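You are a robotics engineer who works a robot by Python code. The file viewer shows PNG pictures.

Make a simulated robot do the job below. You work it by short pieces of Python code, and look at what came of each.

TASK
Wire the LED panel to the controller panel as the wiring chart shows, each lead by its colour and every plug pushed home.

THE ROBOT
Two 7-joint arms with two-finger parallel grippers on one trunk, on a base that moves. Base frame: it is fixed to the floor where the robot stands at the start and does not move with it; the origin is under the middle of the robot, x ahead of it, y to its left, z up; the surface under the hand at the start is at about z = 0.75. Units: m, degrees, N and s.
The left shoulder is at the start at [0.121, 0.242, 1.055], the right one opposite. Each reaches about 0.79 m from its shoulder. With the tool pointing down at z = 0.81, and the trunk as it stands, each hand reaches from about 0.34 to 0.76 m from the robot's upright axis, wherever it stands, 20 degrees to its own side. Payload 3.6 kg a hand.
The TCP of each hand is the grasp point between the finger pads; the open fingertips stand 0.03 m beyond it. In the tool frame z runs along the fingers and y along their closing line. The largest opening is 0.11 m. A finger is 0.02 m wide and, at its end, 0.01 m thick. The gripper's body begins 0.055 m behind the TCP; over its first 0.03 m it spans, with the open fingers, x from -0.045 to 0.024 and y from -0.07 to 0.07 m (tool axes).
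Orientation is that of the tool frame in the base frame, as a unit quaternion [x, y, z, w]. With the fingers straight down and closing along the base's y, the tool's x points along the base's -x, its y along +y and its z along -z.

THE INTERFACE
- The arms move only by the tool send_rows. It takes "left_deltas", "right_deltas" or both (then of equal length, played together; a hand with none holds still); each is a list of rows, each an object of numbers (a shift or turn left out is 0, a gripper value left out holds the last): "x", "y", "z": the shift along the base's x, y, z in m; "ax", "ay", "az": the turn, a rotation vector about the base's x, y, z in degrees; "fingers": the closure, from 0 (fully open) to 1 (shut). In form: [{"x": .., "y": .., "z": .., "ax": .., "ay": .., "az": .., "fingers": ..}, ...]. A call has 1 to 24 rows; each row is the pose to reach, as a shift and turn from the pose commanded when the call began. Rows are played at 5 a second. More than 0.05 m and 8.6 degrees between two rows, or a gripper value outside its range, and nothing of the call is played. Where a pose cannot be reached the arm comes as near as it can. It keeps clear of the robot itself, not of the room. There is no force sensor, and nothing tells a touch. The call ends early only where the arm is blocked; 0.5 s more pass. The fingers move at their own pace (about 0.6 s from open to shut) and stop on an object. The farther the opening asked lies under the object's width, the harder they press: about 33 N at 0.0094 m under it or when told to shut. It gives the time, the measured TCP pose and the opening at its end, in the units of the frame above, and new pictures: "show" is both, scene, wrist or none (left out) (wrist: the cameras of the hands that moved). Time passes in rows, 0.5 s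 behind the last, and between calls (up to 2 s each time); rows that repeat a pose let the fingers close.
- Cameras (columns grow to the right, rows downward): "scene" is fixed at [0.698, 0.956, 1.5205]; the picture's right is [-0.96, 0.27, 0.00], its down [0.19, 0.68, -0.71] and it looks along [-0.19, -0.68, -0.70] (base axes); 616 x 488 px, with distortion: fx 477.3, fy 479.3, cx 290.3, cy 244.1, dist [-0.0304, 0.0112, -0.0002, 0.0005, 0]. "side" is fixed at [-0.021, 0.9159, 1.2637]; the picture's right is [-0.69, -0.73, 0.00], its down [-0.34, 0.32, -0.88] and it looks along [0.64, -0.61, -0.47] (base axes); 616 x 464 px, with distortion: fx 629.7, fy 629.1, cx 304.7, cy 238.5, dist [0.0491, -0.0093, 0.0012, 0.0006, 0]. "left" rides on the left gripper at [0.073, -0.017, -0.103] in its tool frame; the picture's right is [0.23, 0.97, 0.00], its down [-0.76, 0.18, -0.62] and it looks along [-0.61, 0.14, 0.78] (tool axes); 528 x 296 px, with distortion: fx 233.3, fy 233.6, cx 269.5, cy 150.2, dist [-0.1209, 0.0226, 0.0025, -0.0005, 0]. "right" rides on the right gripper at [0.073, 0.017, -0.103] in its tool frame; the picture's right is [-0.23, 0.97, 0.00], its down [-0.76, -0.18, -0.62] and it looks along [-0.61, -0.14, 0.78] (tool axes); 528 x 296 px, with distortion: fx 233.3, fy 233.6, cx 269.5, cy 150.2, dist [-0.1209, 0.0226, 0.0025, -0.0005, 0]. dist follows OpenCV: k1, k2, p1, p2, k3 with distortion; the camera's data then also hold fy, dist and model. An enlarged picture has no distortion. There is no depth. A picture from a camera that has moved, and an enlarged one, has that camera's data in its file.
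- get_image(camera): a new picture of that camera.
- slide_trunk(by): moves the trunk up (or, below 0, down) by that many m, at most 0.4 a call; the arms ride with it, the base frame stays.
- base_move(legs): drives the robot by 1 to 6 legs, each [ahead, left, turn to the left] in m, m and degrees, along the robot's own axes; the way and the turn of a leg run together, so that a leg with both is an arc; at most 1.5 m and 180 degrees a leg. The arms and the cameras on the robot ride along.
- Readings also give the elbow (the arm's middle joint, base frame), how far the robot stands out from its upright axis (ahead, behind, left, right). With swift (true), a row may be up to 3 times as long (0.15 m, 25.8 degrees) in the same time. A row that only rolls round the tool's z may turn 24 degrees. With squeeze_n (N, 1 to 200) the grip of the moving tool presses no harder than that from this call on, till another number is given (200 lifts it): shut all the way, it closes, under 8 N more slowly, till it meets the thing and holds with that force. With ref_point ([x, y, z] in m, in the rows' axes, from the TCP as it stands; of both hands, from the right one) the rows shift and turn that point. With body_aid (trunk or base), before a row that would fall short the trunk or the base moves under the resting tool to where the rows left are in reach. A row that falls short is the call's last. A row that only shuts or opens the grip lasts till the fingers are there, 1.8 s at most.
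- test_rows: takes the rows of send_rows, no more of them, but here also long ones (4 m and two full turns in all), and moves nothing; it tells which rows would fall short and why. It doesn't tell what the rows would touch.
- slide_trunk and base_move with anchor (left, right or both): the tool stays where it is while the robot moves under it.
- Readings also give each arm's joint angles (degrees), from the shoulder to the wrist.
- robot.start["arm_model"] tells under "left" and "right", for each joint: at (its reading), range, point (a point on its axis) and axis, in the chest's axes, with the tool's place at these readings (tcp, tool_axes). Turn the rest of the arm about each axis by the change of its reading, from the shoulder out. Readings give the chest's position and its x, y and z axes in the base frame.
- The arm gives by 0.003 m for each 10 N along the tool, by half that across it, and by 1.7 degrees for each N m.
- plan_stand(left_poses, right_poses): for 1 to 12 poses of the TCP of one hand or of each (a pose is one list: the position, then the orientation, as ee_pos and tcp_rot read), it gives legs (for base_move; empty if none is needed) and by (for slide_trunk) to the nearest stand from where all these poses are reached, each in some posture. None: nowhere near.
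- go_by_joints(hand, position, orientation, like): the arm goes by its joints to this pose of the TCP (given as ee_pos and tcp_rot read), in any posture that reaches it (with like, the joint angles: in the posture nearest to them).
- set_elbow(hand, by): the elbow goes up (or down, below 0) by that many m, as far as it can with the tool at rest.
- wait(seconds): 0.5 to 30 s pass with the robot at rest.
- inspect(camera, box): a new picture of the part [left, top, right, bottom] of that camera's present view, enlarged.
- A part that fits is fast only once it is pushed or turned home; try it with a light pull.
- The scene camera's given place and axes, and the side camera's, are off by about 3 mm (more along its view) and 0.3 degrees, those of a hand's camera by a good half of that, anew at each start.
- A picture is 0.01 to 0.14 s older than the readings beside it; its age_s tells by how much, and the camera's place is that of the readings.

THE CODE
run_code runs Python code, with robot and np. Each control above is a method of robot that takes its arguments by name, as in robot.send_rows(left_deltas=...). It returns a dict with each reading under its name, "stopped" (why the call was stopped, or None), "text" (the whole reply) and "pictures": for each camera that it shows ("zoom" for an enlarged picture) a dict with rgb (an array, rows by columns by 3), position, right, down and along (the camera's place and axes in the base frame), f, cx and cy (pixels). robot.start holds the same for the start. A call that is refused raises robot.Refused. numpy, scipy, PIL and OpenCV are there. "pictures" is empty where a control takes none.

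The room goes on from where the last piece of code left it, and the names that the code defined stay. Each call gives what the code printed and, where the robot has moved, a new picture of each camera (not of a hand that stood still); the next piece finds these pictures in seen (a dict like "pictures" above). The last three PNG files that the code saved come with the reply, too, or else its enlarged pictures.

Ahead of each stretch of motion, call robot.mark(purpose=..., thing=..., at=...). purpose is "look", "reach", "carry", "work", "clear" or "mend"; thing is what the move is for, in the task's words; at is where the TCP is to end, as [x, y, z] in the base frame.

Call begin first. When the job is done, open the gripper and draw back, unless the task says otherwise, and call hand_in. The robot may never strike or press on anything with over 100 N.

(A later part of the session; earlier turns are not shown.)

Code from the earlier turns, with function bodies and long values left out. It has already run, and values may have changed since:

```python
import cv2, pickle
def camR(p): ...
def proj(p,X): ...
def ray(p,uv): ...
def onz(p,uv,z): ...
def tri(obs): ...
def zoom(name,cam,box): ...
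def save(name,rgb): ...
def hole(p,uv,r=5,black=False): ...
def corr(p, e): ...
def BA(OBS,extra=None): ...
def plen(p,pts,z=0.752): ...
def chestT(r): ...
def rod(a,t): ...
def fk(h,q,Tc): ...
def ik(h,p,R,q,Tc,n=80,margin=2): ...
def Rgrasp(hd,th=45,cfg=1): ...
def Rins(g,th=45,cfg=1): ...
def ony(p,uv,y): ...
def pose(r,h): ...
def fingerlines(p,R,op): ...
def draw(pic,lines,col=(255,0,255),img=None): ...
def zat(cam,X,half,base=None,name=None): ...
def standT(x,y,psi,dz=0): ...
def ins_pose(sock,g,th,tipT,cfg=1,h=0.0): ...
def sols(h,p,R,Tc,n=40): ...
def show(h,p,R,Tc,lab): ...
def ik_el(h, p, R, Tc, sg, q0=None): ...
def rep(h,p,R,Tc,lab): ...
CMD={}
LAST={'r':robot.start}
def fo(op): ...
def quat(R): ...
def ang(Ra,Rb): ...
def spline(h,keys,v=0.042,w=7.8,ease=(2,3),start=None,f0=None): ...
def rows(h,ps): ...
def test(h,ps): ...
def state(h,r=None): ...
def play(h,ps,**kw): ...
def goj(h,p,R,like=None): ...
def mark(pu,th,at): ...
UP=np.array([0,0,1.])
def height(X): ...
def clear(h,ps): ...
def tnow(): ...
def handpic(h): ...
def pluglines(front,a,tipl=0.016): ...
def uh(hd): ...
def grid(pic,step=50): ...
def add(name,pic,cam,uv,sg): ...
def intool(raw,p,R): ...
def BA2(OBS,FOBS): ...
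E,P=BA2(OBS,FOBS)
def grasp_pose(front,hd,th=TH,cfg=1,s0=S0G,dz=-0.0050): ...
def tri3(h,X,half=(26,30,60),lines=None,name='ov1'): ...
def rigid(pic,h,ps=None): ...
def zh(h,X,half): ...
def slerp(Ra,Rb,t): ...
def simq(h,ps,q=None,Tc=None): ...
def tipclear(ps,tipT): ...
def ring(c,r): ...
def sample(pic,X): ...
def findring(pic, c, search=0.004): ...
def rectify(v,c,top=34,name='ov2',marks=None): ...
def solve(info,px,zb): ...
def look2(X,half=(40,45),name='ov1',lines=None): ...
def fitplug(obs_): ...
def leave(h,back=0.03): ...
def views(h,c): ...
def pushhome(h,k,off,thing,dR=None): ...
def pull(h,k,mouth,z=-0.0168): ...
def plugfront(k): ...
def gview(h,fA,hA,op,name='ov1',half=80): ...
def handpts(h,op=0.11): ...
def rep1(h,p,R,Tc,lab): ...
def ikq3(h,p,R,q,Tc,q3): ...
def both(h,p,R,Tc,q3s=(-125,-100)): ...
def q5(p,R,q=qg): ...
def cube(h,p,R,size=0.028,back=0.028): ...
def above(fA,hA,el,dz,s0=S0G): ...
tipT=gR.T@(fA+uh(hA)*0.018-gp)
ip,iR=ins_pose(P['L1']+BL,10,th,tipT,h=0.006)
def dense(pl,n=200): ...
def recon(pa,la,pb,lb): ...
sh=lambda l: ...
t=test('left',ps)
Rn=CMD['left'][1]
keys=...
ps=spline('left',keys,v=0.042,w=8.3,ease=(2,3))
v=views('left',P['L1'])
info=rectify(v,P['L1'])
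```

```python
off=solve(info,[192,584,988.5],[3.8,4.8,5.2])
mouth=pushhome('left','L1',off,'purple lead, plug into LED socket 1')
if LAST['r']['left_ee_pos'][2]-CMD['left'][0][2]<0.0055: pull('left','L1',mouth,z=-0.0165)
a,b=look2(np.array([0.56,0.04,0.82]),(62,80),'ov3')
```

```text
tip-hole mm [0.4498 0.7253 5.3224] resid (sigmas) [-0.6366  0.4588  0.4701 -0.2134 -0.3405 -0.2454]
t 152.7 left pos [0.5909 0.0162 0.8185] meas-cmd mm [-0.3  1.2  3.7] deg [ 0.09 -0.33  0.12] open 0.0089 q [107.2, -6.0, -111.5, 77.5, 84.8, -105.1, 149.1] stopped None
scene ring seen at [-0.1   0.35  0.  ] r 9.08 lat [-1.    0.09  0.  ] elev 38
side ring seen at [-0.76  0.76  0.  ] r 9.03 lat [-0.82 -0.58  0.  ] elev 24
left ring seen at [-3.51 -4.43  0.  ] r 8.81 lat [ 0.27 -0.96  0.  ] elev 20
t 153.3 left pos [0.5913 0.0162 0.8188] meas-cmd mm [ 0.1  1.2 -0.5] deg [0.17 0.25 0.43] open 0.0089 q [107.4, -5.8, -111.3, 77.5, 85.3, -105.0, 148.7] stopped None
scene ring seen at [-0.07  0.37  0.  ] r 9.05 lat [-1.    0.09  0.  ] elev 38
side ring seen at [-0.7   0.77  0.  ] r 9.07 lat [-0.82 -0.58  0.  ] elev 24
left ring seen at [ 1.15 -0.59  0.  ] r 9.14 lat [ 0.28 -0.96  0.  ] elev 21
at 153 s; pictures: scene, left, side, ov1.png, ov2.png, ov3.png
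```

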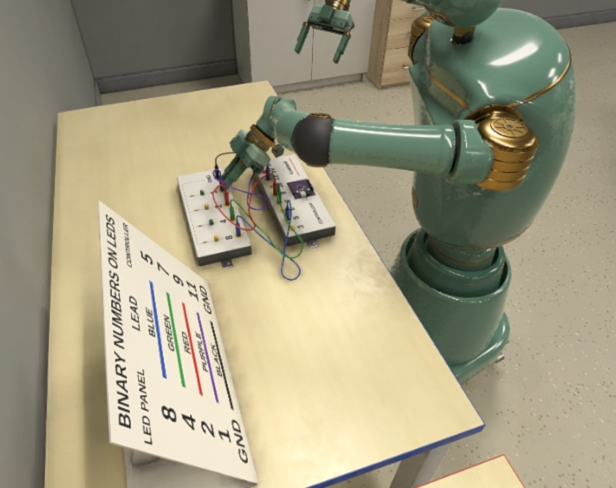

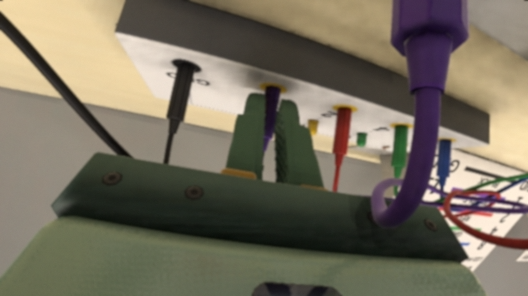

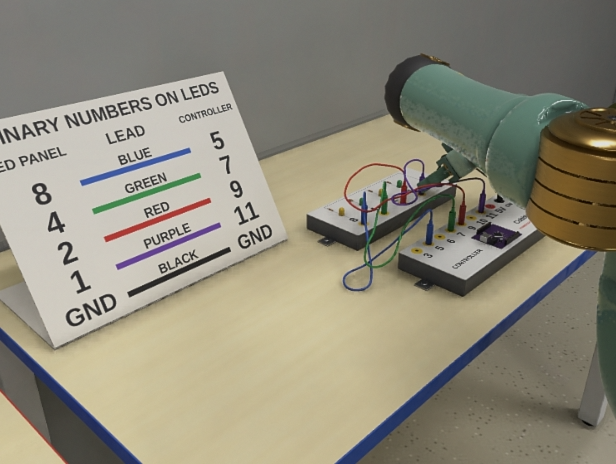

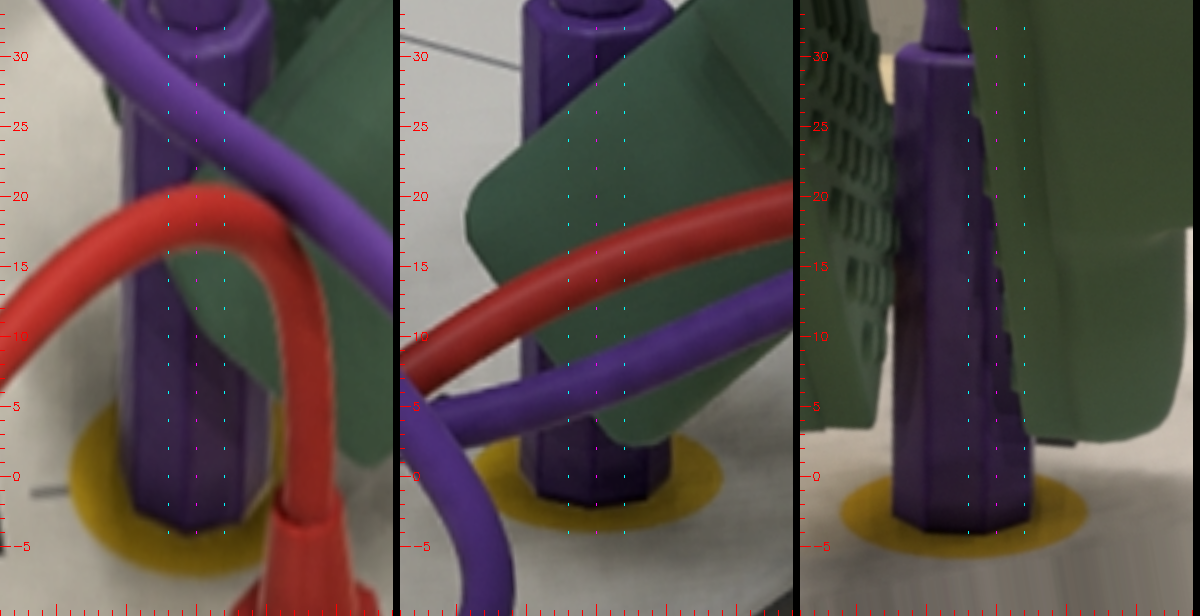

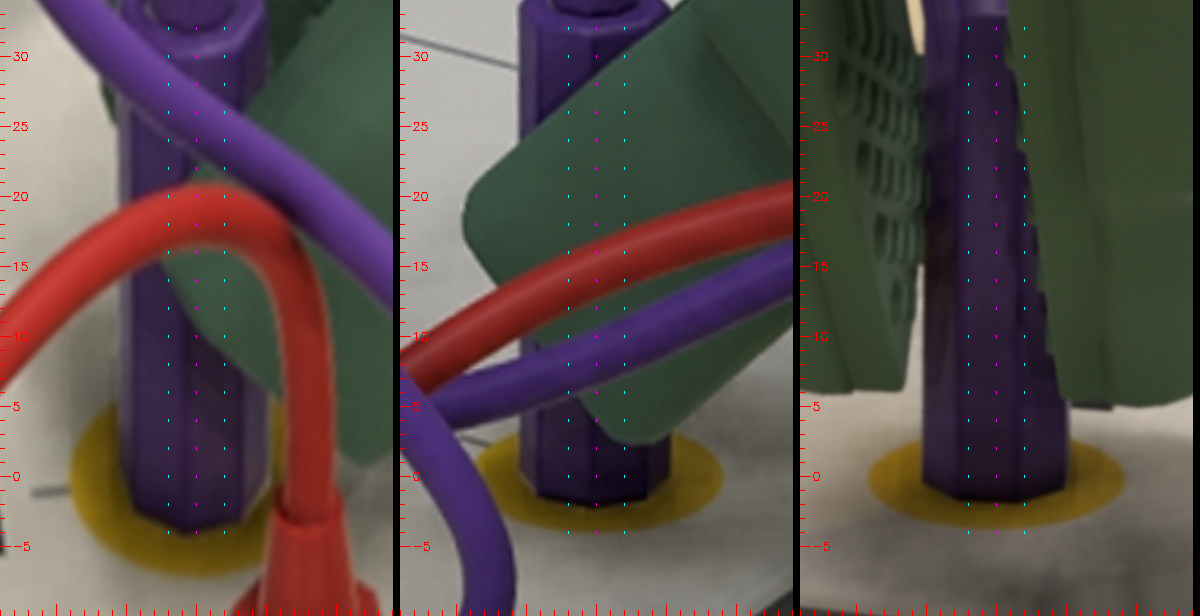

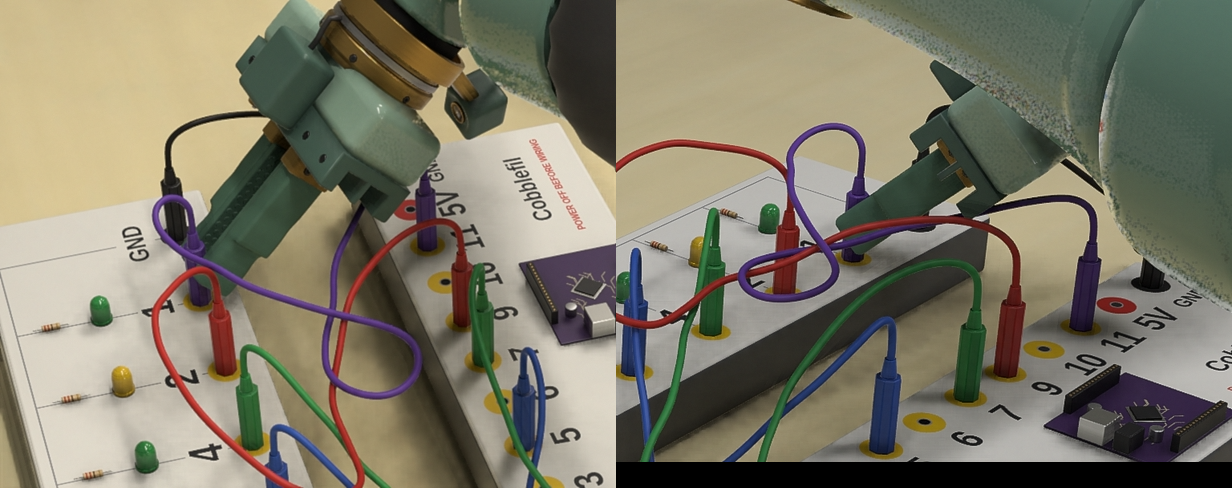

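```python
p0,R0,u=leave('left');f=fo(0.026)
home=np.array([0.48,0.24,1.04]);Rh=Rins(0,18)
keys=[(p0-u*0.022+UP*0.035,R0,f),(p0-u*0.04+UP*0.14,R0,f),(home,Rh,0.0)]
ps=spline('left',keys,v=0.044,w=8.3,f0=f,ease=(2,3));t=test('left',ps);print(len(ps),clear('left',ps),[round(x[2],2) for x in ps],t);assert t=='every row is in reach'
mark('clear','purple lead, plug in LED socket 1',home)
r=play('left',[(p0,R0,f)]+ps)
a,b=look2(np.array([0.55,0.07,0.80]),(85,125),'ov1')
def seatstrip(keys_,name):
    ims=[]
    for cam,half in(('scene',28),('side',32)):
        row=[]
        for k in keys_:
            pic=zat(cam,P[k]+UP*0.015,half);o=P[k]+(np.array([0,0.0005,0]) if cam=='scene' else np.array([-0.0006,0.0008,0]))
            d=o-pic['position'];d[2]=0;d/=np.linalg.norm(d);lat=np.array([d[1],-d[0],0]);px=10
            xs=np.arange(-12*px,12*px)/px*1e-3;zs=np.arange(40*px,-9*px,-1)/px*1e-3
            im=np.ascontiguousarray(np.clip(sample(pic,o+xs[None,:,None]*lat+zs[:,None,None]*UP),0,255).astype(np.uint8))
            for z in(0,34): cv2.line(im,(0,(40-z)*px),(55,(40-z)*px),(255,0,255),1);cv2.line(im,(185,(40-z)*px),(240,(40-z)*px),(255,0,255),1)
            cv2.putText(im,k,(4,20),0,0.6,(255,0,0),2);row.append(im)
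        ims.append(np.hstack(row))
    save(name,np.vstack(ims))
seatstrip(['L8','L4','L2','L1','LG'],'ov2');seatstrip(['C5','C7','C9','C11','CG'],'ov3')
```

```text
12 [19, 58, 96, 122, 150, 194, 210, 224, 205, 168, 175, 225] [0.76, 0.76, 0.76, 0.73, 0.63, 0.52, 0.41, 0.3, 0.18, 0.09, 0.03, 0.0] every row is in reach
t 156.6 left pos [0.4791 0.2418 1.0413] meas-cmd mm [-0.9  1.8  1.3] deg [-0.02  0.17  0.11] open 0.1101 q [137.9, 42.8, -90.1, 123.2, 143.3, -118.8, 134.0] stopped None
at 157 s; pictures: scene, left, side, ov1.png, ov2.png, ov3.png
```

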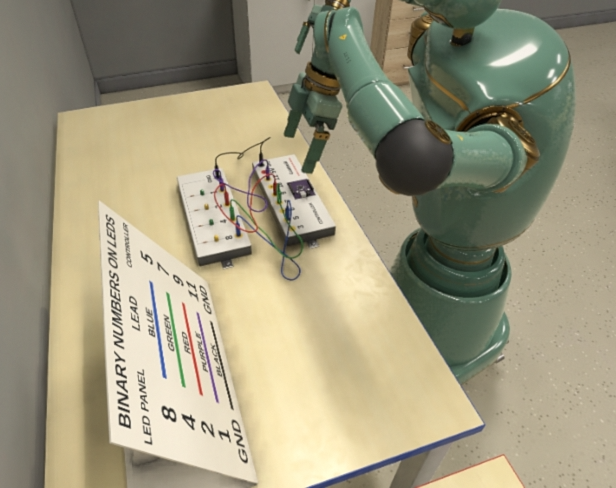

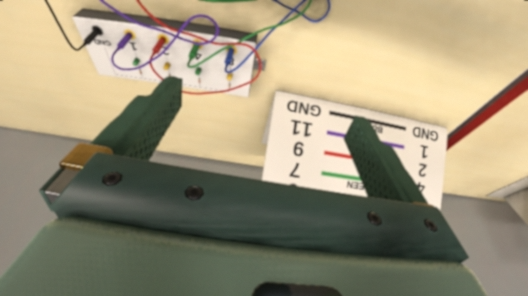

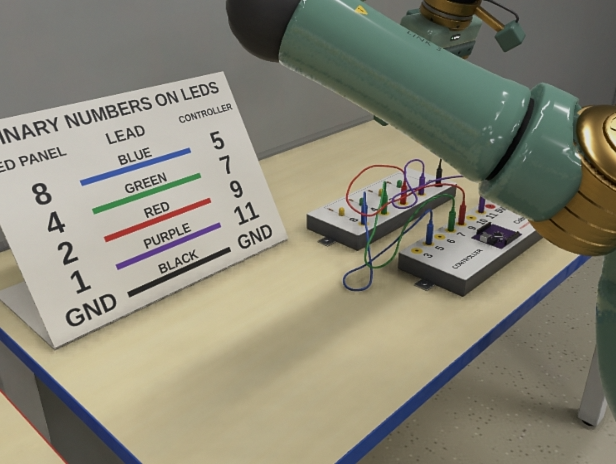

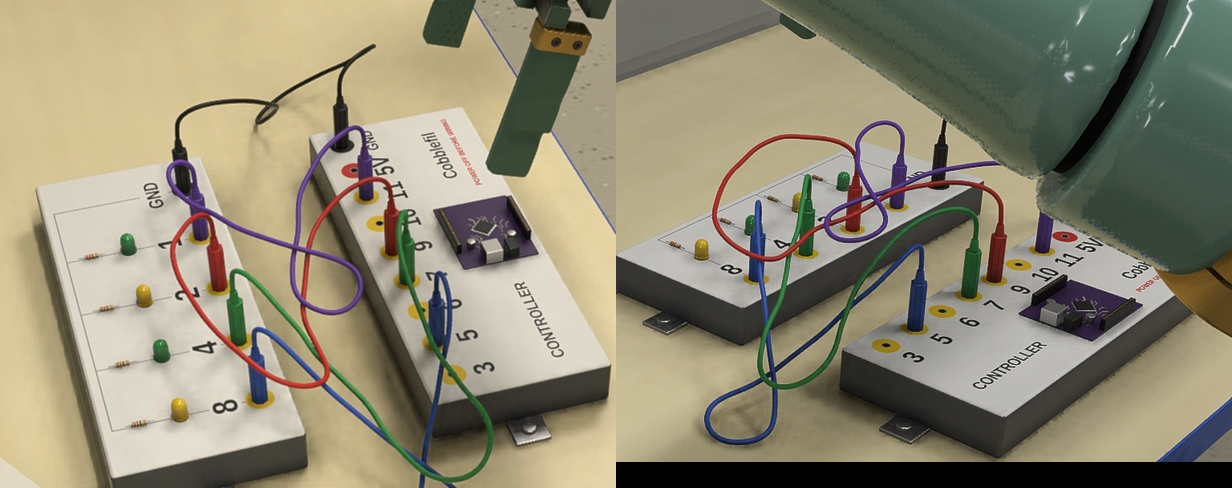

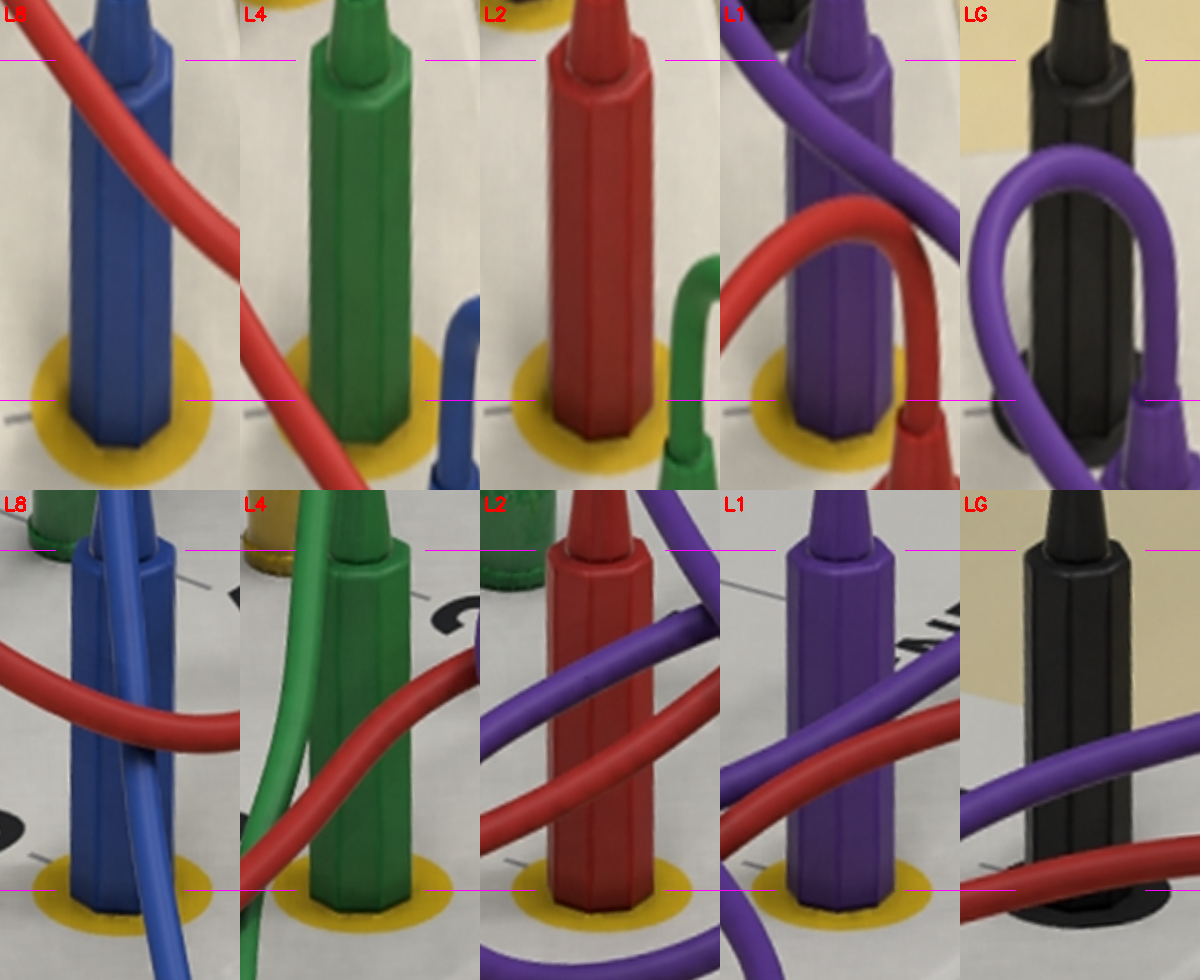

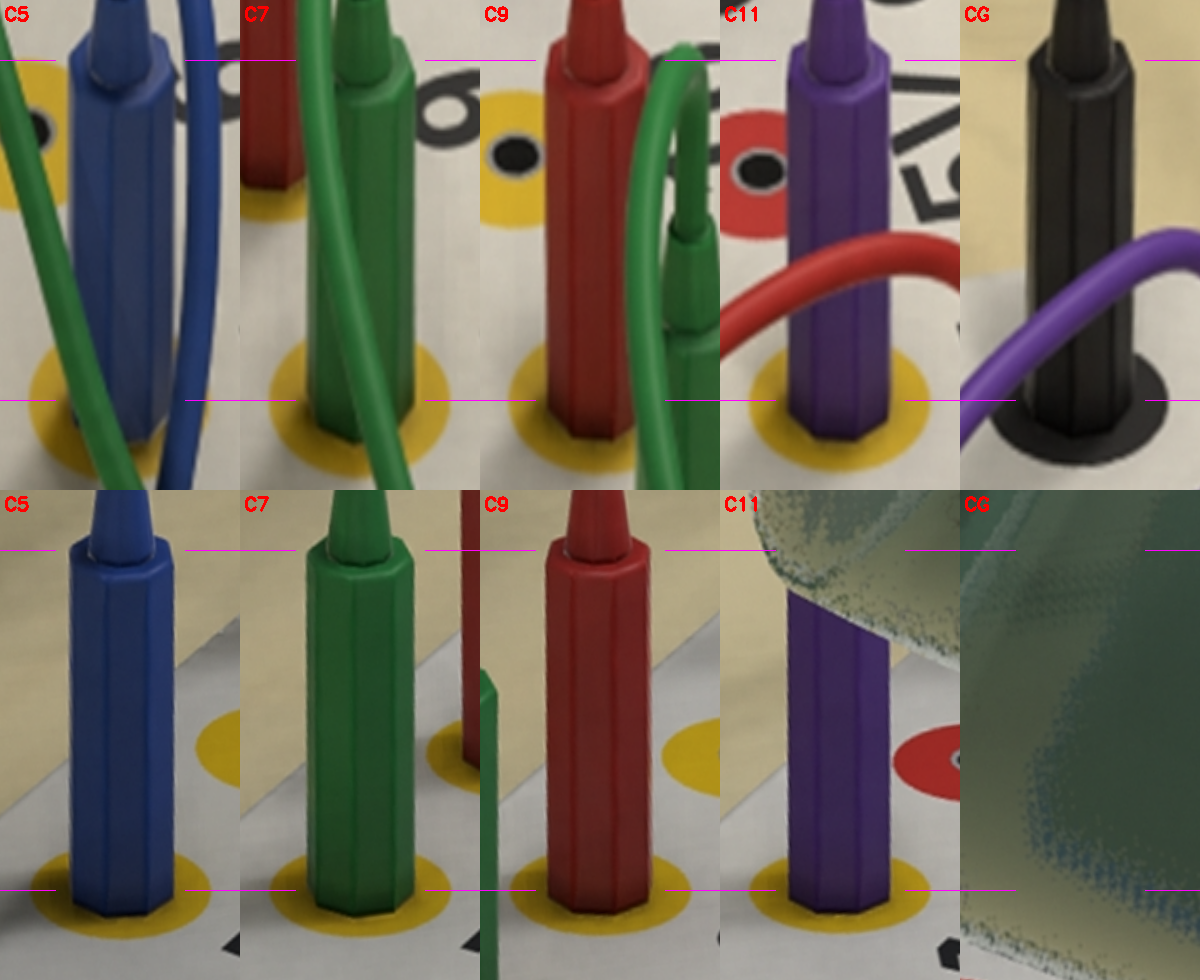

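Request:
hand_in()

```text
Handed in.
```

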